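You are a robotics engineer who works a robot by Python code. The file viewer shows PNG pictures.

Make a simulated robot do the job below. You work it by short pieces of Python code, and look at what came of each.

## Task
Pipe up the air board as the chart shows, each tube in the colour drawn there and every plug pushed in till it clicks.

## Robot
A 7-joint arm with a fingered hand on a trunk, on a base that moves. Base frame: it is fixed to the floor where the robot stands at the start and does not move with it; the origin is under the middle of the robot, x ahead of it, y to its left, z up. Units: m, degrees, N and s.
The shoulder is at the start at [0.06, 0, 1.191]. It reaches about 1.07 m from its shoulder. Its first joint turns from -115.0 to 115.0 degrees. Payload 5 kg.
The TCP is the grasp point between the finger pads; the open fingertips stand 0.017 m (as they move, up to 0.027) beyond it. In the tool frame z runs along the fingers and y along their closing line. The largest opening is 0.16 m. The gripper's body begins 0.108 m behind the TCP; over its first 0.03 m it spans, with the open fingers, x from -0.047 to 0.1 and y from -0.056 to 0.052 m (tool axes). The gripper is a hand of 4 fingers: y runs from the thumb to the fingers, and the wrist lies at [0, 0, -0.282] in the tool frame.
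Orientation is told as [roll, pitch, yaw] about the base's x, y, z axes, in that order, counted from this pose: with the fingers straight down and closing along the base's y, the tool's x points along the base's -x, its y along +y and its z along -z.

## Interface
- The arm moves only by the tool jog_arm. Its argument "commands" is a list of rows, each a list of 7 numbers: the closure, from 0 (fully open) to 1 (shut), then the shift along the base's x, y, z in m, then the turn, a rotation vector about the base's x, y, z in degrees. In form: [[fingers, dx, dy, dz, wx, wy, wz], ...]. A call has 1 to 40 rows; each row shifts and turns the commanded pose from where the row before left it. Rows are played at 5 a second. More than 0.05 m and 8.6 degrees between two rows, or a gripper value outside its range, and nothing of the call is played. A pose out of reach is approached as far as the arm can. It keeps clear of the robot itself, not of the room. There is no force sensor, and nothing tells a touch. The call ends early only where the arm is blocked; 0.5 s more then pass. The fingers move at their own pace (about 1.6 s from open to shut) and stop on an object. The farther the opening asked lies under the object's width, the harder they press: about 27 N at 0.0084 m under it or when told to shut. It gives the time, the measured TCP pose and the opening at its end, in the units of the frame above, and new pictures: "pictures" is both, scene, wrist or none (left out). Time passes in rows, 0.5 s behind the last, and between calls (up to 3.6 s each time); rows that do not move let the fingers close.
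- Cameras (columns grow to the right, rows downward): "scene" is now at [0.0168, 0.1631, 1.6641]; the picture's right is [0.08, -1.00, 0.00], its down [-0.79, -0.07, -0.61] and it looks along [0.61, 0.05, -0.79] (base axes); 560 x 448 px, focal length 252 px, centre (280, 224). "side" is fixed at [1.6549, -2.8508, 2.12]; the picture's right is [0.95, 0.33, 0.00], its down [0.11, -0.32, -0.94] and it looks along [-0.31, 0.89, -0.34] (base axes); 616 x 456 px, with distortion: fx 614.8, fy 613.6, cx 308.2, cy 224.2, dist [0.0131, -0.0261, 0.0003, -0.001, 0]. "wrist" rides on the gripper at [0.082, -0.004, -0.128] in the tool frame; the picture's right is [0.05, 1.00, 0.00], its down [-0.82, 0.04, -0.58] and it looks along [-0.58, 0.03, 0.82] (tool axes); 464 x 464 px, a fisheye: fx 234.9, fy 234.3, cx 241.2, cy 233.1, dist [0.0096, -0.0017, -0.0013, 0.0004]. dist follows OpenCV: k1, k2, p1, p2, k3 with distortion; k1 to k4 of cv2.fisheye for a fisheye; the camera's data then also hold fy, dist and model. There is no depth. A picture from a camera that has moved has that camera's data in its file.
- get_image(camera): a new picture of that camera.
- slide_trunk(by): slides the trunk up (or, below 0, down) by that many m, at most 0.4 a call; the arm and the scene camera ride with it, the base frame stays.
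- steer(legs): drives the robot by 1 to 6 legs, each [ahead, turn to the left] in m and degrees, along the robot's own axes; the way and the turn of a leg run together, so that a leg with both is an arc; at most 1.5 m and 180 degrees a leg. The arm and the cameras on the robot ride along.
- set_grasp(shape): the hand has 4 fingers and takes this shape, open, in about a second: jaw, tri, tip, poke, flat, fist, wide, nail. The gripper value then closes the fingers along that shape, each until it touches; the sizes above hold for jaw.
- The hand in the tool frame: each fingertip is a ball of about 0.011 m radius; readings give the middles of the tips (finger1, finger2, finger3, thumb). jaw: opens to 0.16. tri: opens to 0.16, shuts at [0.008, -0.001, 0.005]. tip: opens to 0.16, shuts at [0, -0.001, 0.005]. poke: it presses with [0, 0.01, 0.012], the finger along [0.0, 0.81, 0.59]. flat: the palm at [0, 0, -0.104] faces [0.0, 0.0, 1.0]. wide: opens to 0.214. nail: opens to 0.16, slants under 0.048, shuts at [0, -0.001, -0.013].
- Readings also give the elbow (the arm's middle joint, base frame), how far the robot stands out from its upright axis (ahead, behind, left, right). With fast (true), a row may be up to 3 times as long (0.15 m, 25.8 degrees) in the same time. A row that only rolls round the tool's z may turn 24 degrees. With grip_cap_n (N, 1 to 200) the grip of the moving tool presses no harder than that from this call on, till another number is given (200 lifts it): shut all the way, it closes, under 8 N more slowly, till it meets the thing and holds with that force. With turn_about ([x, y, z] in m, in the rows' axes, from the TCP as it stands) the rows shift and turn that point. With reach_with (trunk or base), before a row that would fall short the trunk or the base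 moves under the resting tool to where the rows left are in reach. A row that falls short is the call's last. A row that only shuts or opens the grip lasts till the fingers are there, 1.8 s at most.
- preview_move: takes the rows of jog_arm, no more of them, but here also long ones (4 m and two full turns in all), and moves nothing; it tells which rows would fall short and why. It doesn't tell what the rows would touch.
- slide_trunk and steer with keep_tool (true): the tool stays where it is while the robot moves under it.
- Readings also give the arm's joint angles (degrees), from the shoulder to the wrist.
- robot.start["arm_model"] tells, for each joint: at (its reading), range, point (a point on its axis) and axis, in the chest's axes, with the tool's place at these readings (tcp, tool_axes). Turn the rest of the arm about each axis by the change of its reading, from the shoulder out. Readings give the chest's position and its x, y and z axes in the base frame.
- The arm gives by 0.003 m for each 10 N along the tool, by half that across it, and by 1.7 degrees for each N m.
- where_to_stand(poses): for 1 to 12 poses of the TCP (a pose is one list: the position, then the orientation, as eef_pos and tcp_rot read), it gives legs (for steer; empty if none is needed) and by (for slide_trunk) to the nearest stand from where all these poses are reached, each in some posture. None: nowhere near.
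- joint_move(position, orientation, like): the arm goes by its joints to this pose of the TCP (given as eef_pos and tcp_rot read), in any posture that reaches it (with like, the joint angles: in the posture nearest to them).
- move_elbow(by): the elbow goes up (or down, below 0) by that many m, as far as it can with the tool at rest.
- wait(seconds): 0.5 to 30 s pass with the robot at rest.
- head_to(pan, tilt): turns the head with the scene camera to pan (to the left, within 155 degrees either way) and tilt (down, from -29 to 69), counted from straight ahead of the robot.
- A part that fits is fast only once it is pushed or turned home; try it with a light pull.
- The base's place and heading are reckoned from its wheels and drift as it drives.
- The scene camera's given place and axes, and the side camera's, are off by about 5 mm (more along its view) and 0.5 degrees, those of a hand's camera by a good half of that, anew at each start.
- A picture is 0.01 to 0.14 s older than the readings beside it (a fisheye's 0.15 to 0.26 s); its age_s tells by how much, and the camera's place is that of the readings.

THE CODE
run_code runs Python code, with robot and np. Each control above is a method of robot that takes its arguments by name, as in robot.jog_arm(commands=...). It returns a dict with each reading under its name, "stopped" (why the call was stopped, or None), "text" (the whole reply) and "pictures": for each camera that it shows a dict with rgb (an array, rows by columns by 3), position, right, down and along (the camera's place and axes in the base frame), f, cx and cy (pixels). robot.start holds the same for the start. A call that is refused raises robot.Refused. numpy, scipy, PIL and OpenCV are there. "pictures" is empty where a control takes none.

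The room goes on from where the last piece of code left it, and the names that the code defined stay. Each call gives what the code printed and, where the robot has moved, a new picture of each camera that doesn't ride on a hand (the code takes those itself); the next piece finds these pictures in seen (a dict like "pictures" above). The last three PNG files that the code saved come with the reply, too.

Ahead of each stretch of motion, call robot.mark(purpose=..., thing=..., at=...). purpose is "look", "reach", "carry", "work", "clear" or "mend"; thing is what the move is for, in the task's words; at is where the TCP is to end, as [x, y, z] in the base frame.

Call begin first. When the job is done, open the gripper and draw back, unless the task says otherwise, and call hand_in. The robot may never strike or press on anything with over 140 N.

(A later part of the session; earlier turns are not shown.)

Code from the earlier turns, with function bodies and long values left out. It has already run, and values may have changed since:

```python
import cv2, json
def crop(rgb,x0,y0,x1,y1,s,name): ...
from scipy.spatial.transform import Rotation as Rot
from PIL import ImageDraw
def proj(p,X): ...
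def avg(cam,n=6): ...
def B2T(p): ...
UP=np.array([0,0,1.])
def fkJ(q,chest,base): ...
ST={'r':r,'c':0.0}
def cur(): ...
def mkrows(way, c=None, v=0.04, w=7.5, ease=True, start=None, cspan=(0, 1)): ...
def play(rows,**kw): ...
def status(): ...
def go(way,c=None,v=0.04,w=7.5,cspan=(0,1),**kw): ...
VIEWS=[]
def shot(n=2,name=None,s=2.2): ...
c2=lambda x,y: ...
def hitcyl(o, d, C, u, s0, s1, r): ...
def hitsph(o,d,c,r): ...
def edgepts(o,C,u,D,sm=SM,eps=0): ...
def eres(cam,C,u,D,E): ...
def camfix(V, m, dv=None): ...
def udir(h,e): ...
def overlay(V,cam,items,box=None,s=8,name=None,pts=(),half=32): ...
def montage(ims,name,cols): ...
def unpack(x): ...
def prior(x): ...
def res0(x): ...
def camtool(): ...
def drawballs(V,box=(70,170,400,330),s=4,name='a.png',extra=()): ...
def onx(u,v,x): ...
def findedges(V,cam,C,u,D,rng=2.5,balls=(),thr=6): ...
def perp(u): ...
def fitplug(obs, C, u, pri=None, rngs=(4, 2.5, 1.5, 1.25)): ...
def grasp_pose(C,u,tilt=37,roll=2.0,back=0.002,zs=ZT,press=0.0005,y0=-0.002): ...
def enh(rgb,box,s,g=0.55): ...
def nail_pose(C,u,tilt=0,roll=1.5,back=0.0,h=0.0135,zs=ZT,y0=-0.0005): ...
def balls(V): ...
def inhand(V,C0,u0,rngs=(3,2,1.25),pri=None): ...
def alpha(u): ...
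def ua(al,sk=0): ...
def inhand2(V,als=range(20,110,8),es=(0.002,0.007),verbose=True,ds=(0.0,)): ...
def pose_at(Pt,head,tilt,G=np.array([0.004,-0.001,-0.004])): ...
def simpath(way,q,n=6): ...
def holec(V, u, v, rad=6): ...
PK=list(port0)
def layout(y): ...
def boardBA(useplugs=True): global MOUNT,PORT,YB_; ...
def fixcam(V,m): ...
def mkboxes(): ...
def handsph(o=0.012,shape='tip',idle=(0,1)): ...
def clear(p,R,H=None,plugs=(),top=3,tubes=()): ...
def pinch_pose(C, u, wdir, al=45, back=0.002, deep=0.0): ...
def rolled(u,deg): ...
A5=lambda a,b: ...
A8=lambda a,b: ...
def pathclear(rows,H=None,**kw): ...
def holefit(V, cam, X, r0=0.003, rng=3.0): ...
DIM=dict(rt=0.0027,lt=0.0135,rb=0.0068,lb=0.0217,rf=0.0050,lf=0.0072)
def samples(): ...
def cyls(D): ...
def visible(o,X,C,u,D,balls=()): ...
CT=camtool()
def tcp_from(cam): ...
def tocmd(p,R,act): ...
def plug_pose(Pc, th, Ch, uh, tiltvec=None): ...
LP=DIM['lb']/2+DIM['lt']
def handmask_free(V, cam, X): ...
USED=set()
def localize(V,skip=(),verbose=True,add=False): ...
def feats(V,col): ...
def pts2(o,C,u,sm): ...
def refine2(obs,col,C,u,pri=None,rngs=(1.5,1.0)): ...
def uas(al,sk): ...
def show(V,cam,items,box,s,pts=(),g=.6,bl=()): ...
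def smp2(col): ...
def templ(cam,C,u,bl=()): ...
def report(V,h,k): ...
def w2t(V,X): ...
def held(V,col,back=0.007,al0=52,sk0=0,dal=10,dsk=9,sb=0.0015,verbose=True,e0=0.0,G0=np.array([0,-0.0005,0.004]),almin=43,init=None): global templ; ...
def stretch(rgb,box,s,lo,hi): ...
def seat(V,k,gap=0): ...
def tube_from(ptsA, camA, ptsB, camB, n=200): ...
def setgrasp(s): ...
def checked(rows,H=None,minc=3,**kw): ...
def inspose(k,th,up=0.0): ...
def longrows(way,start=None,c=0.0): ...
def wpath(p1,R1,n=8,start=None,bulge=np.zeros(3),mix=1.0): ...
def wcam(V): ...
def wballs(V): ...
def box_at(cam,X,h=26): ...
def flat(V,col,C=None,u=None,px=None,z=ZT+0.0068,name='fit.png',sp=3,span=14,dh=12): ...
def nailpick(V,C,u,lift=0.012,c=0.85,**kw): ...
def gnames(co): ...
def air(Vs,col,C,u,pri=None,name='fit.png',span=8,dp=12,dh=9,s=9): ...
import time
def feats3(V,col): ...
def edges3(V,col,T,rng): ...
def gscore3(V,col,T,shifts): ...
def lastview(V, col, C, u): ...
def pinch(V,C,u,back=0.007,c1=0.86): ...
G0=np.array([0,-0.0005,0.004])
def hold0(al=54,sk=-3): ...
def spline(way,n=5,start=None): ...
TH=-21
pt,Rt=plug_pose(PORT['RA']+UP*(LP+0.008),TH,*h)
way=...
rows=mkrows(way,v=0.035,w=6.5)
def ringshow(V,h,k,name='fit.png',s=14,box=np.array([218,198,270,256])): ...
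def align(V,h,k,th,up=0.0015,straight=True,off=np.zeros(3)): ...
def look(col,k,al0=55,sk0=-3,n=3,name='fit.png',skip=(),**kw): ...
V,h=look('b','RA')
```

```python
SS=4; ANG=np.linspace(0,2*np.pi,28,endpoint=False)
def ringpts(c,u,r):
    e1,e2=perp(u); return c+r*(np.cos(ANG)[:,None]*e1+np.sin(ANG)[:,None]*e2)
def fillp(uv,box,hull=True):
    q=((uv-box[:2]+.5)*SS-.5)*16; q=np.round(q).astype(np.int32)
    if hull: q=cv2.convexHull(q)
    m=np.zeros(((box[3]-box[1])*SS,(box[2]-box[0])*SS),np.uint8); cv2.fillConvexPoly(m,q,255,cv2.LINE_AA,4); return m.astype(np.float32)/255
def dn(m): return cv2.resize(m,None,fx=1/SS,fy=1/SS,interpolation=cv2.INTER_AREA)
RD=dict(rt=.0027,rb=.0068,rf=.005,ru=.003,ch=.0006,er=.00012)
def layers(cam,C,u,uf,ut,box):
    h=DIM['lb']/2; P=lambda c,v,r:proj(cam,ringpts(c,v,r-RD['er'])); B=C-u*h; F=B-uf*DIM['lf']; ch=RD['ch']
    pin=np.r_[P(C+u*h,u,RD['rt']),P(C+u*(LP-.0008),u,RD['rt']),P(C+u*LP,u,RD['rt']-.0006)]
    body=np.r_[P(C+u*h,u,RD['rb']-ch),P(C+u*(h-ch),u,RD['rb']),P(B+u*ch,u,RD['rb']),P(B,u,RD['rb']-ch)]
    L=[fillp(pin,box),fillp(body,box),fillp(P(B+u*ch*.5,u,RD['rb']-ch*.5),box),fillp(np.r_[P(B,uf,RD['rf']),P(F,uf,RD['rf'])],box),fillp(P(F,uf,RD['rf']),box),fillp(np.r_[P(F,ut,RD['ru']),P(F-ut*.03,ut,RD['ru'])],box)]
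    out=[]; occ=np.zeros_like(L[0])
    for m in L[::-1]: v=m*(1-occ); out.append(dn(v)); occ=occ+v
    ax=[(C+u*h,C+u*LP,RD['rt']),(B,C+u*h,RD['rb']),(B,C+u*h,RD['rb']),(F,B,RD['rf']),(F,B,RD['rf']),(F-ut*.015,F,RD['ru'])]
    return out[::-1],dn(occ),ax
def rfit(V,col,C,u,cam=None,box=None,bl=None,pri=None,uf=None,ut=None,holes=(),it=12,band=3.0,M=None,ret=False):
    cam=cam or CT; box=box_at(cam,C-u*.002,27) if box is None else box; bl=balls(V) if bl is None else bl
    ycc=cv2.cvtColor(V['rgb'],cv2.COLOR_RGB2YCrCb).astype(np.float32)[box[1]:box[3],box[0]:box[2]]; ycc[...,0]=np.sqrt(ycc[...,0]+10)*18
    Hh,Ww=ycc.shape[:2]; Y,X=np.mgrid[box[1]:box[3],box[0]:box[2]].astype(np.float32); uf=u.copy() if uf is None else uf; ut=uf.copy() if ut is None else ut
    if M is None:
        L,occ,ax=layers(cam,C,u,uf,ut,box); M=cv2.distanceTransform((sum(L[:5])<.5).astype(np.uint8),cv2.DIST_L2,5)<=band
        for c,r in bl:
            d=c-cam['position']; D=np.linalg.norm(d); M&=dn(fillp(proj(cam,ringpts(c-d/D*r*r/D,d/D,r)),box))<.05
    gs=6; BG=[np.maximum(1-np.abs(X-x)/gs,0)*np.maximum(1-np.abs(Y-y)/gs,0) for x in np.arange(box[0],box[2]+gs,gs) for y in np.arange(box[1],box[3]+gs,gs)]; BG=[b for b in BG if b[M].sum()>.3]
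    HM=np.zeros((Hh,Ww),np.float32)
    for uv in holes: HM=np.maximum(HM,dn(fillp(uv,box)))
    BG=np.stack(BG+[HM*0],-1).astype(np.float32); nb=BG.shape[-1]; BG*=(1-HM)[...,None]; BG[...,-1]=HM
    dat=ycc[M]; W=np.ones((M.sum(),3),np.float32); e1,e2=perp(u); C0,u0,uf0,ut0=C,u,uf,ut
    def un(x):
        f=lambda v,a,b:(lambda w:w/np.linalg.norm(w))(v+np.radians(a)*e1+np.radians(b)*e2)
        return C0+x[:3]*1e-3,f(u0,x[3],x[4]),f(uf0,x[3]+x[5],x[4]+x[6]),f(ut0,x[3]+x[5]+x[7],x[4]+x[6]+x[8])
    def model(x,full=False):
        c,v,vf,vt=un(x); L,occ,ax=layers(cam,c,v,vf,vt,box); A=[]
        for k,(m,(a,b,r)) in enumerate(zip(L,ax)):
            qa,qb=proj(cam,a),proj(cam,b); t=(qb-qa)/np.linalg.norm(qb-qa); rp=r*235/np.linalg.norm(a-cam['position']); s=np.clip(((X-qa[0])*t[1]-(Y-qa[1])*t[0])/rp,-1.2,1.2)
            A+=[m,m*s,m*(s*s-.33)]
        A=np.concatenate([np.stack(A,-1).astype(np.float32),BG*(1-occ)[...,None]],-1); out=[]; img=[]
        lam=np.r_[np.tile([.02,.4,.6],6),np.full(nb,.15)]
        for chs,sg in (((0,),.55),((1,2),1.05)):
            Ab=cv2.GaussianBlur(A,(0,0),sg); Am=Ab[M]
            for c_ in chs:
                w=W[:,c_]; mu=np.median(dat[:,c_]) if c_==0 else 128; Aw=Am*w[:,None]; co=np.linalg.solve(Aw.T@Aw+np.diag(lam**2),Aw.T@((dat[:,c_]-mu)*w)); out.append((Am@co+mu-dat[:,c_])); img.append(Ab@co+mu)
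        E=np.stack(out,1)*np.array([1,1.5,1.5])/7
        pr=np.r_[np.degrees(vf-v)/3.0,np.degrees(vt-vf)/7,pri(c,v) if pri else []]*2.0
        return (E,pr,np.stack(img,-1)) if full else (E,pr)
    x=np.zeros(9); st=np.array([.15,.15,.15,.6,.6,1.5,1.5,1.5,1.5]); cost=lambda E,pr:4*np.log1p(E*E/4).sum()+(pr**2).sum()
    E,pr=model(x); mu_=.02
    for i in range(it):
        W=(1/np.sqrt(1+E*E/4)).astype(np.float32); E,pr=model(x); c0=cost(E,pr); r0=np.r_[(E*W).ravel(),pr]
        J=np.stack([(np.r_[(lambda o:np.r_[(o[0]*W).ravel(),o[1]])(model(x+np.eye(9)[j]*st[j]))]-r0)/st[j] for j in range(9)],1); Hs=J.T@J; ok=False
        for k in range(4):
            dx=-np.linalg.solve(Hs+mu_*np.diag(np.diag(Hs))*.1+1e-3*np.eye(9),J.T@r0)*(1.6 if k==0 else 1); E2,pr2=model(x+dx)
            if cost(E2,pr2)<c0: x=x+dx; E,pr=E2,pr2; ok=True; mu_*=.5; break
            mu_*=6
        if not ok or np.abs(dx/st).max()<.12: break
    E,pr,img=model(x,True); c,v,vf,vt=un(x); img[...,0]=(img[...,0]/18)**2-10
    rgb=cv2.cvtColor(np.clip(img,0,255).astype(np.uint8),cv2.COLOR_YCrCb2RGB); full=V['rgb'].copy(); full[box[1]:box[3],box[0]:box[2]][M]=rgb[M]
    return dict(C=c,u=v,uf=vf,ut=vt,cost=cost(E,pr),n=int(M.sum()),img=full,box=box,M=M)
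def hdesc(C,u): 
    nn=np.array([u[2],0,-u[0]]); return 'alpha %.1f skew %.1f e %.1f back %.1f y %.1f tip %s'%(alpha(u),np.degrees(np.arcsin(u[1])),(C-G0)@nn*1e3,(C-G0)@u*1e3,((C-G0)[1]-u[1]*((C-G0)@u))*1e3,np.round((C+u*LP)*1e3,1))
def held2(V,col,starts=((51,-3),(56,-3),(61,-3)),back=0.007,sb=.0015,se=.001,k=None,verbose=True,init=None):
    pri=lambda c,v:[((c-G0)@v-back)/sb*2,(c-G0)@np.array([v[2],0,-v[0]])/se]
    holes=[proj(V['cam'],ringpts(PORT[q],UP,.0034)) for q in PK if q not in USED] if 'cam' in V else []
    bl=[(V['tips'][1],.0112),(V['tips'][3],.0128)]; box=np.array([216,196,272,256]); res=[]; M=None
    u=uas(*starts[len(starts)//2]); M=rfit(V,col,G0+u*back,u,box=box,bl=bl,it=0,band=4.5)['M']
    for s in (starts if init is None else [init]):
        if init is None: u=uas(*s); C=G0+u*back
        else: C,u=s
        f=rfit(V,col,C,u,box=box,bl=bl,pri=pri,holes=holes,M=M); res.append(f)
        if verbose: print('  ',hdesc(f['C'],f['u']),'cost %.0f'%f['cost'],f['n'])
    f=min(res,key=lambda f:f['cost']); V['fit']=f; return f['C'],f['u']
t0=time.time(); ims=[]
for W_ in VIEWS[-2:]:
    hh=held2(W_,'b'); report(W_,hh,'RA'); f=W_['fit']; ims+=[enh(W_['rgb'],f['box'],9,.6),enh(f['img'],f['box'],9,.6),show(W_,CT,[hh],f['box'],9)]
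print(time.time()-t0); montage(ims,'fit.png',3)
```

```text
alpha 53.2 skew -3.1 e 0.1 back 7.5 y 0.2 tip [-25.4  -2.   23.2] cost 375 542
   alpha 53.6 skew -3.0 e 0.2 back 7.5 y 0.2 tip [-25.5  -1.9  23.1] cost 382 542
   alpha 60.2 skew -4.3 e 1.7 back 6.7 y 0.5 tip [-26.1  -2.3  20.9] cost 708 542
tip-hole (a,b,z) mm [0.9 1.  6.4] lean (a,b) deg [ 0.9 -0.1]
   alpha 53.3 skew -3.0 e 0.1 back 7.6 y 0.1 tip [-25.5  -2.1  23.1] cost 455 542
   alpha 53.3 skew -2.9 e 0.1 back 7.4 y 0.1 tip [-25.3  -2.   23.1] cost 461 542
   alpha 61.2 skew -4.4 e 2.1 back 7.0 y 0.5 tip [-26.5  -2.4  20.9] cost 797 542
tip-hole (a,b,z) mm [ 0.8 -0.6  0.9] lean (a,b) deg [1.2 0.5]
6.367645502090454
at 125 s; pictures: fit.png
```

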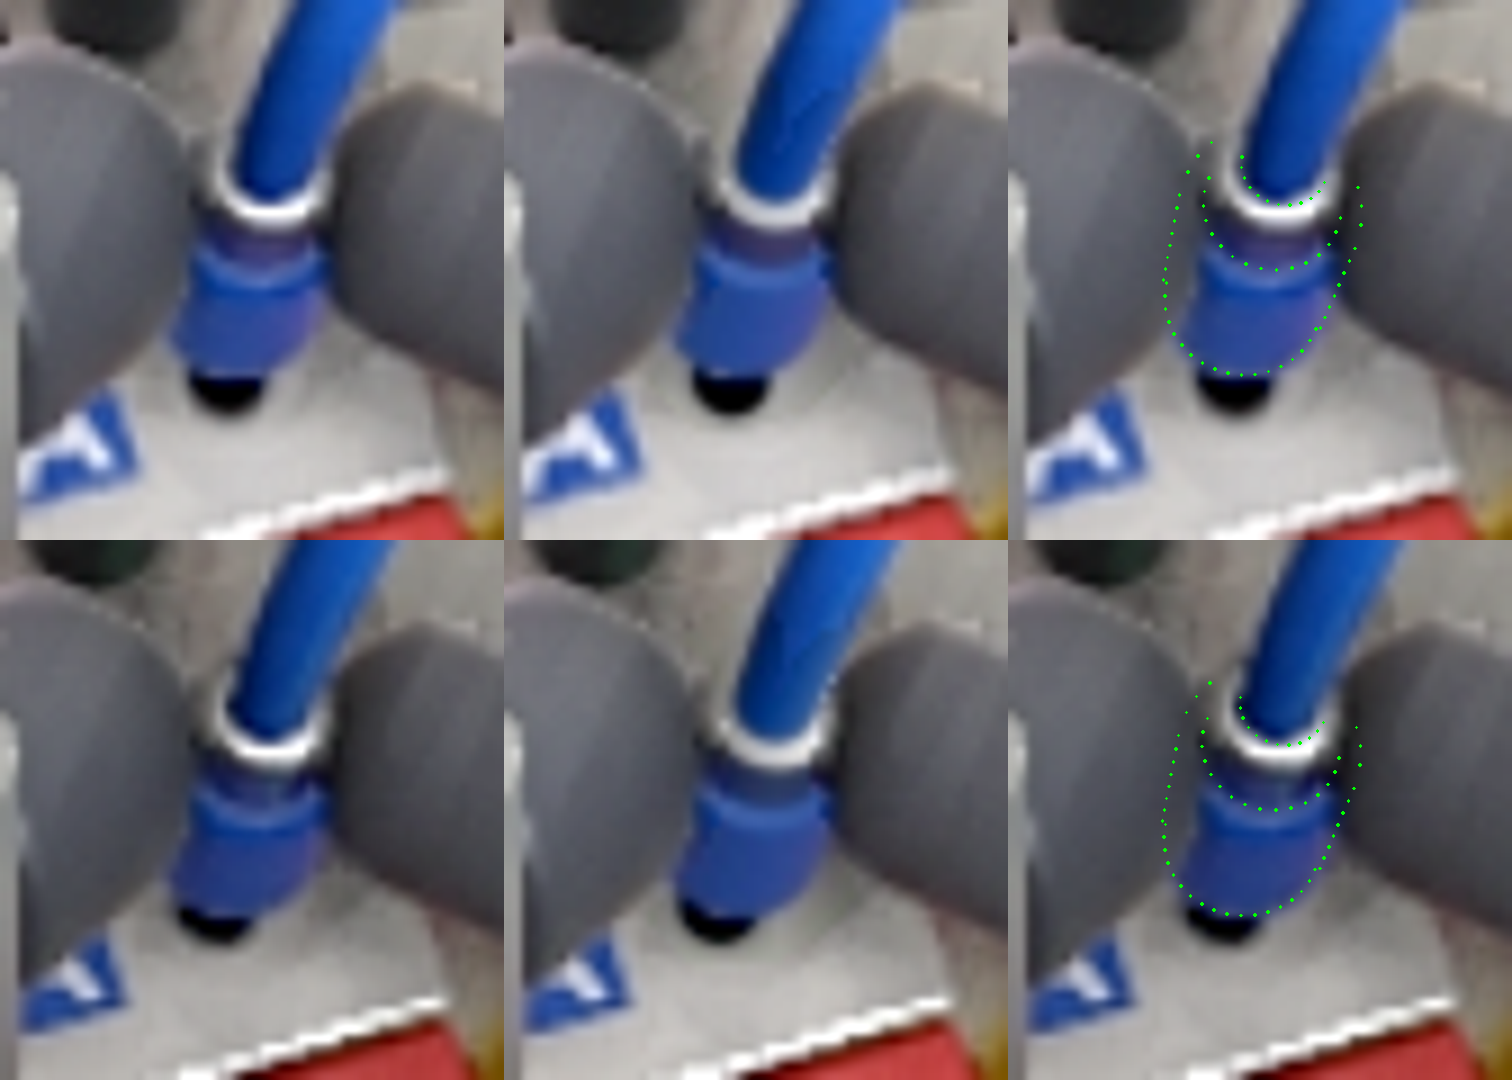

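```python
def look(col,k,n=3,skip=(),init=None,name='fit.png',**kw):
    V=shot(n,'w.png'); localize(V,skip=(k,)+tuple(skip)); h=held2(V,col,init=init,**kw); report(V,h,k); V['h']=h; f=V['fit']; s=9; box=f['box']
    I=show(V,CT,[h],box,s,bl=balls(V)); d=ImageDraw.Draw(I)
    for q in (proj(V['cam'],ringpts(PORT[k],UP,.0035))-box[:2]+.5)*s: d.ellipse([q[0]-1.2,q[1]-1.2,q[0]+1.2,q[1]+1.2],fill=(255,0,255))
    montage([enh(V['rgb'],box,s,.6),enh(f['img'],box,s,.6),I],name,3)
    print('tcp(vis)-cmd mm',np.round(B2T(tcp_from(V['cam'])[0]-ST['cmd'][0])*1e3,1))
    return V,h
def down(dz,step=0.002,d0=None,**kw):
    n=max(1,int(round(abs(dz)/step))); rows=[[ST['c'],0,0,-dz/n,0,0,0] for i in range(n)]
    if d0 is not None: rows=[[ST['c']]+list(map(float,d0))+[0,0,0]]+rows
    play(rows,**kw); status()
V=VIEWS[-1]; h=(V['fit']['C'],V['fit']['u']); tip,u_=report(V,h,'RA')
robot.mark(purpose='work',thing='push the blue plug into red valve port A',at=[float(x) for x in tcp_from(V['cam'])[0]-UP*0.0145])
d0=(PORT['RA']-tip)*[1,1,0]; zc=ST['cmd'][0][2]-(tip-PORT['RA'])[2]
down(0.008,d0=d0); V,h=look('b','RA',init=h)
```

```text
tip-hole (a,b,z) mm [ 0.8 -0.6  0.9] lean (a,b) deg [1.2 0.5]
t 126.5 tcp [0.4897 0.551  0.8865] T [0.6661 0.3159 0.8865] rot [3.9, 54.2, -173.5] open 0.0118 | meas-cmd mm [-0.6  0.6  0.9] deg [-0.19  0.14 -0.03] q [-52.6, 67.1, -0.1, 96.1, 102.7, -60.1, 82.6]
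loc {'regP': [-0.1, 0.0], 'YB': [-0.0, -0.1], 'GB': [0.1, 0.1], 'GA': [-0.1, -0.1], 'WB': [0.0, 0.1], 'doB': [0.0, -0.0]} dv [-0.74  0.27  1.4   0.04  0.05 -0.05]
   alpha 54.2 skew -2.1 e 0.0 back 7.0 y 0.0 tip [-25.4  -1.7  22.4] cost 437 542
tip-hole (a,b,z) mm [-0.8  0.5 -4. ] lean (a,b) deg [ 0.2 -0.1]
tcp(vis)-cmd mm [0.3 1.7 1.4]
at 127 s; pictures: scene, side, w.png, fit.png
```

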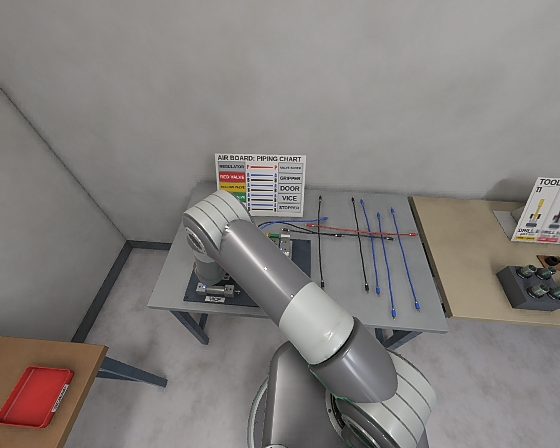

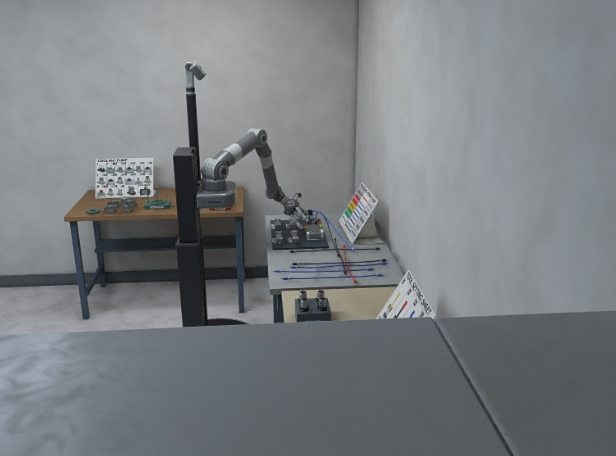

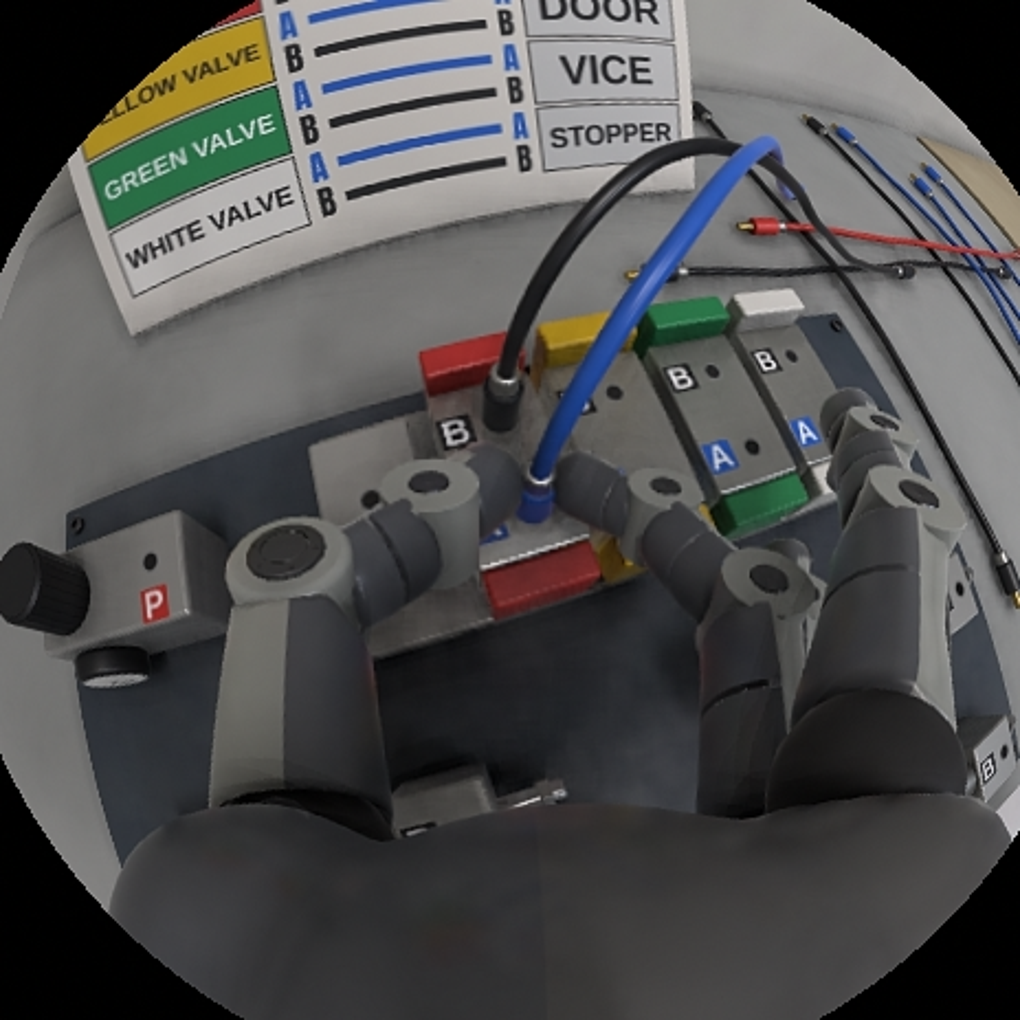

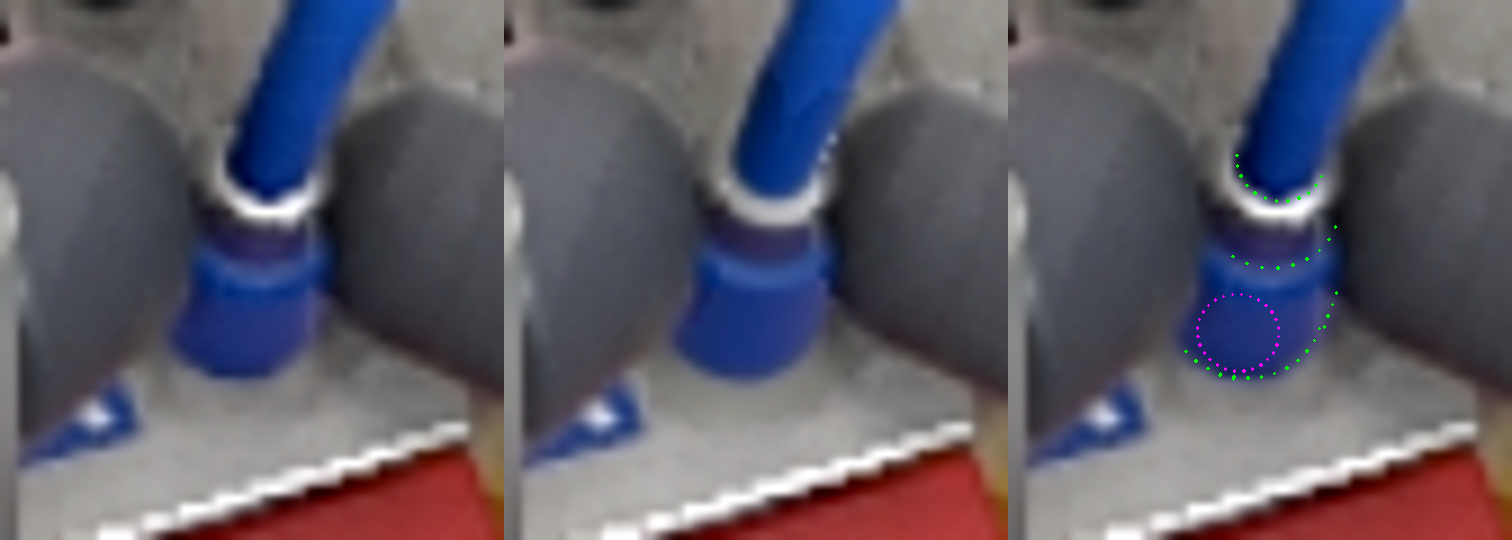

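```python
down(0.013,step=0.0026); V,h=look('b','RA',init=h); print(V['tips'])
```

```text
t 127.8 tcp [0.4898 0.5513 0.8796] T [0.6663 0.3161 0.8796] rot [3.7, 54.7, -173.9] open 0.0118 | meas-cmd mm [-0.5  0.9  7. ] deg [-0.02 -0.34 -0.27] q [-52.8, 68.4, -0.4, 95.1, 102.3, -60.2, 83.3]
loc {'regP': [-0.0, -0.1], 'YB': [0.0, 0.1], 'GB': [0.1, 0.0], 'GA': [-0.0, 0.1], 'WB': [-0.1, -0.0], 'doB': [0.1, -0.1]} dv [-0.15  0.14 -0.5   0.09  0.02 -0.03]
   alpha 55.4 skew -2.8 e 0.2 back 7.3 y 0.5 tip [-25.9  -1.5  22.1] cost 450 542
tip-hole (a,b,z) mm [ -0.5   0.5 -12.9] lean (a,b) deg [-0.4  0.9]
tcp(vis)-cmd mm [0.9 1.7 5.8]
[[ 0.0303  0.0968  0.0048]
 [ 0.0004  0.0149  0.0051]
 [-0.0304  0.0937  0.0046]
 [ 0.     -0.016   0.0032]]
at 128 s; pictures: scene, side, w.png, fit.png
```

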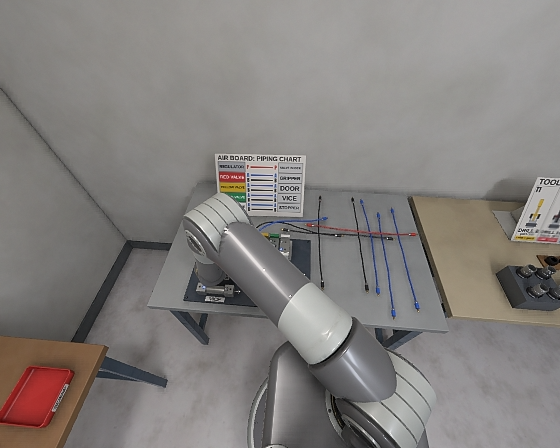

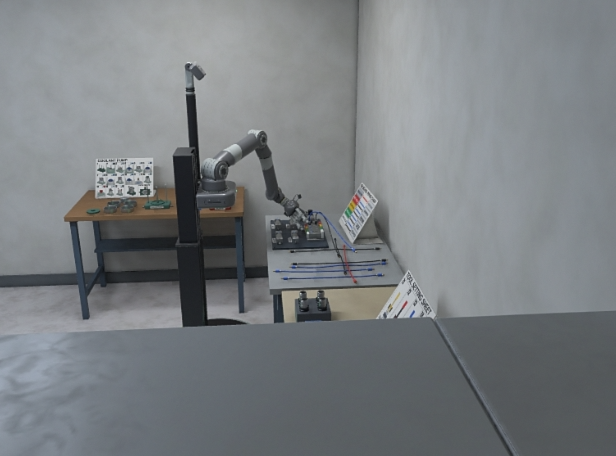

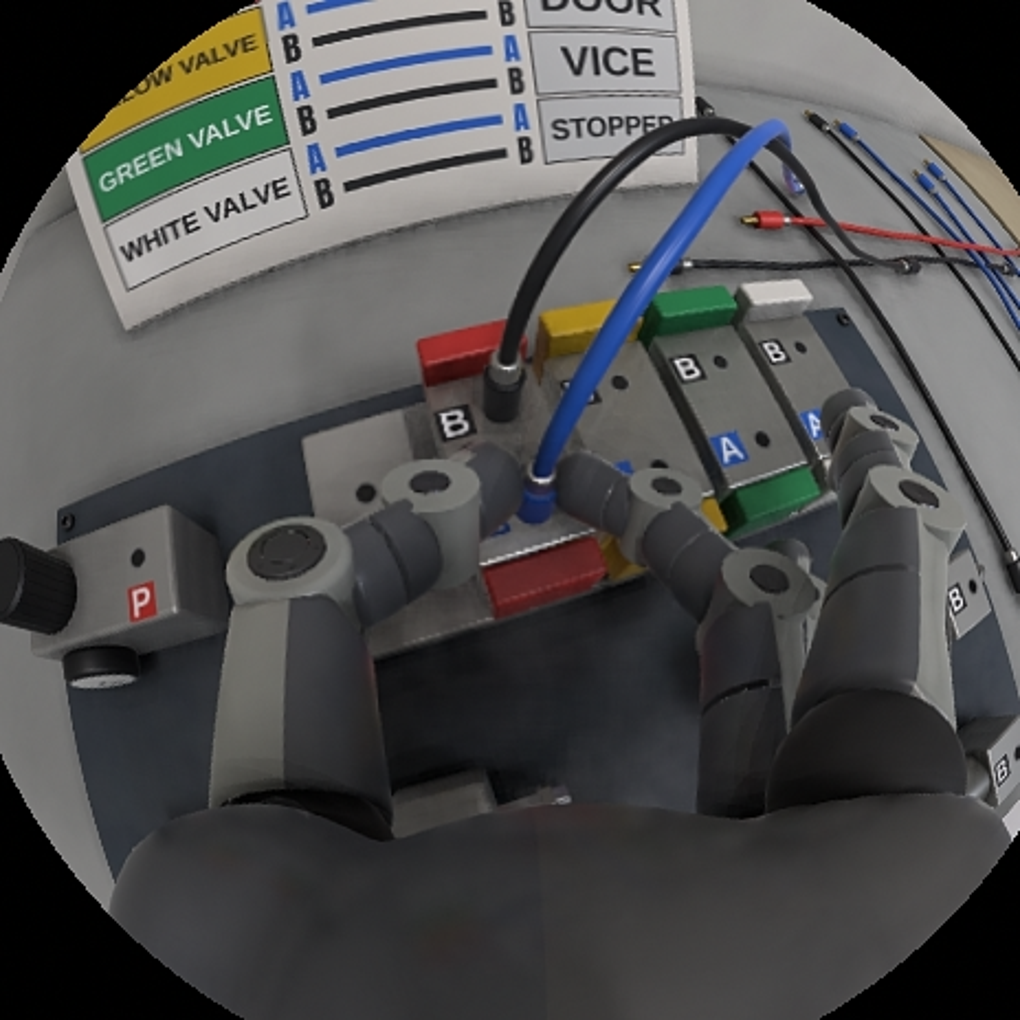

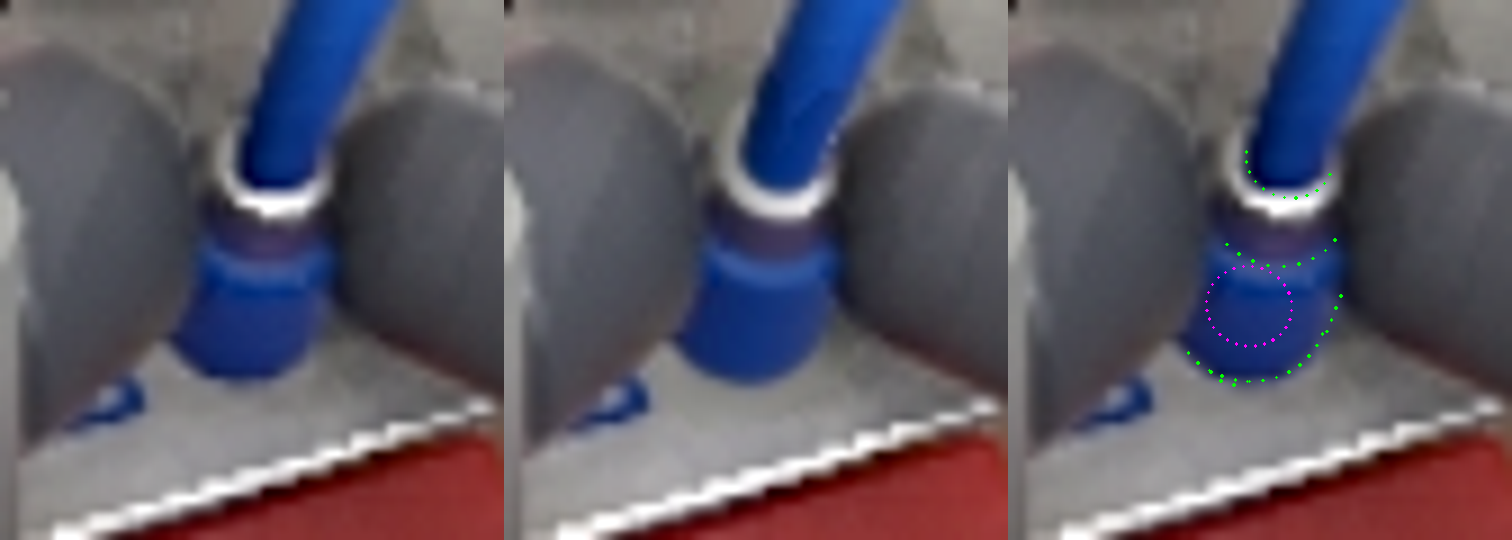

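```python
Vp=V
rows=[[1,0,0,-0.0015,0,0,0],[1,0,0,0,0,0,0]]+[[1,0,0,0.0125/3,0,0,0]]*3
play(rows); status(); V,h=look('b','RA',init=h)
print('tcp rise mm',np.round(B2T(tcp_from(V['cam'])[0]-tcp_from(Vp['cam'])[0])*1e3,1))
```

```text
t 129.3 tcp [0.4905 0.5522 0.8801] T [0.6673 0.3166 0.8801] rot [4.0, 54.1, -173.6] open 0.011 | meas-cmd mm [ 0.2  1.8 -3.5] deg [-0.26  0.24 -0.21] q [-52.0, 67.6, 0.4, 95.8, 102.2, -60.3, 82.8]
loc {'regP': [-0.0, -0.1], 'YB': [0.0, 0.1], 'GB': [-0.0, 0.0], 'GA': [-0.1, 0.1], 'WB': [-0.0, -0.1], 'doB': [0.1, -0.0]} dv [-1.4   1.12 -0.36  0.17  0.04 -0.05]
   alpha 54.9 skew -2.9 e 0.2 back 7.6 y 0.1 tip [-26.   -2.   22.5] cost 417 515
tip-hole (a,b,z) mm [ -0.7   0.3 -12.1] lean (a,b) deg [-0.5  0.9]
tcp(vis)-cmd mm [ 0.7  1.1 -4.1]
tcp rise mm [-0.2 -0.6  1.1]
at 129 s; pictures: scene, side, w.png, fit.png
```

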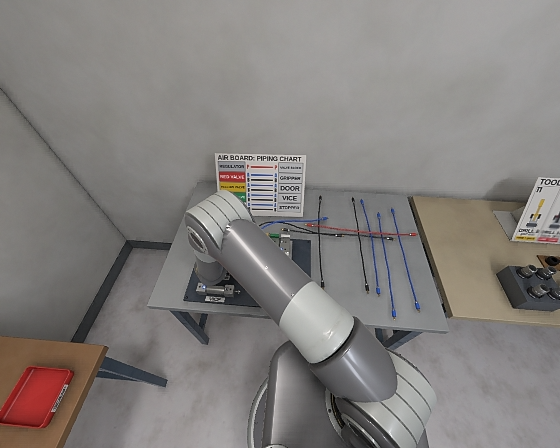

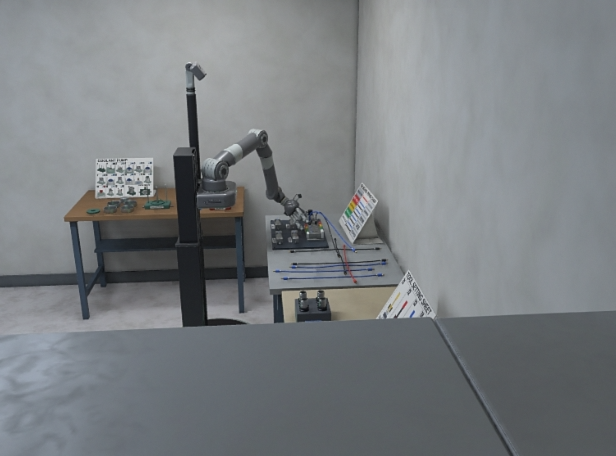

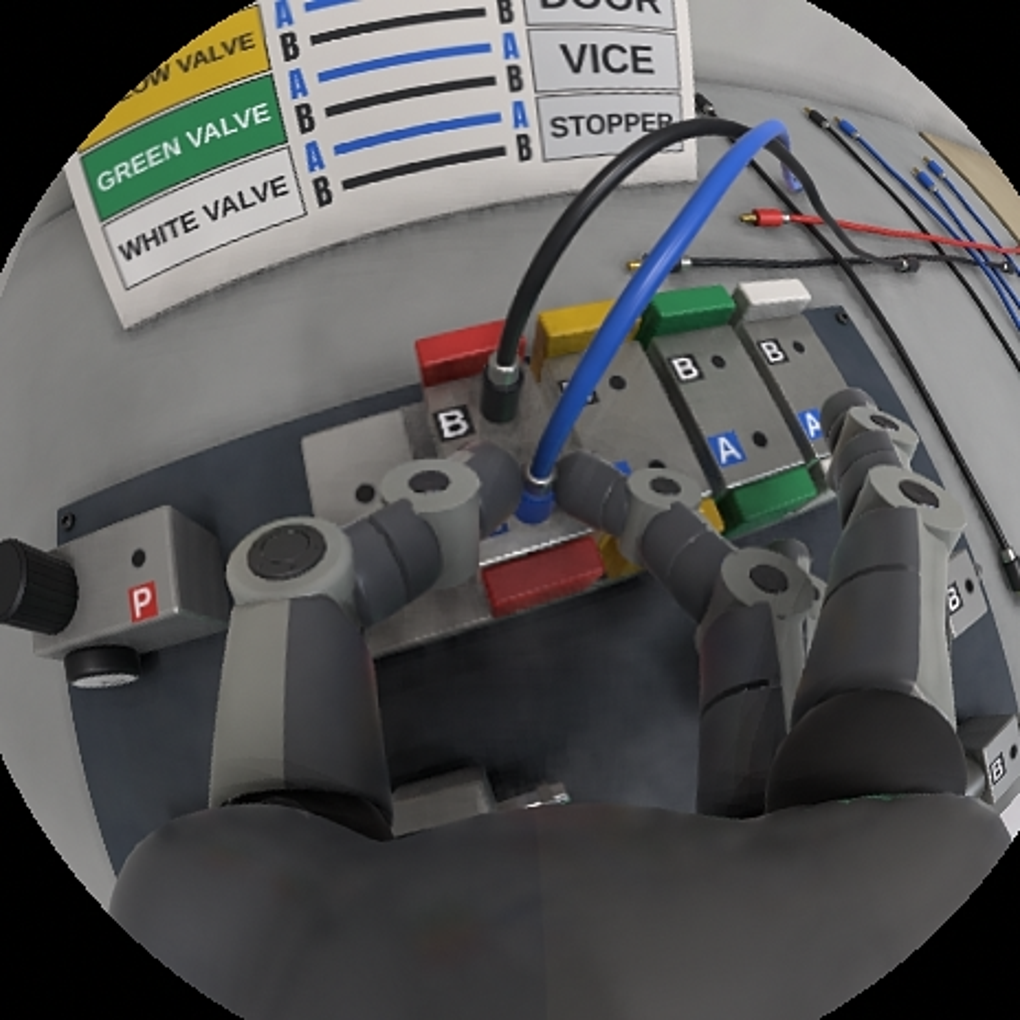

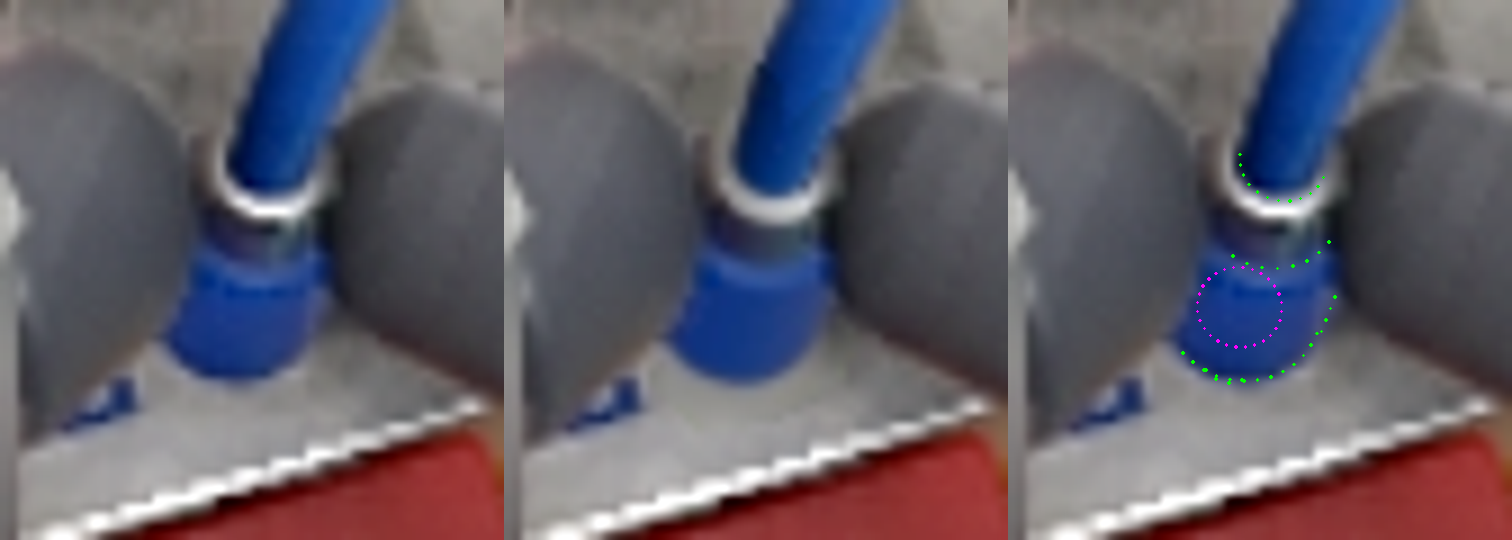

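```python
USED.add('RA')
Sc=avg('scene',8); Sd=avg('side',8)
crop(Sc['rgb'],240,180,430,320,8,'sc.png'); crop(Sd['rgb'],280,190,400,290,12,'sd.png')
V=shot(4); localize(V); crop(V['rgb'],200,20,464,300,5,'w.png')
```

```text
loc {'regP': [-0.0, -0.1], 'YB': [0.0, 0.1], 'GB': [-0.0, 0.0], 'GA': [-0.1, 0.1], 'WB': [-0.0, -0.1], 'doB': [0.1, -0.0]} dv [-1.4   1.12 -0.35  0.17  0.05 -0.05]
at 129 s; pictures: sc.png, sd.png, w.png
```

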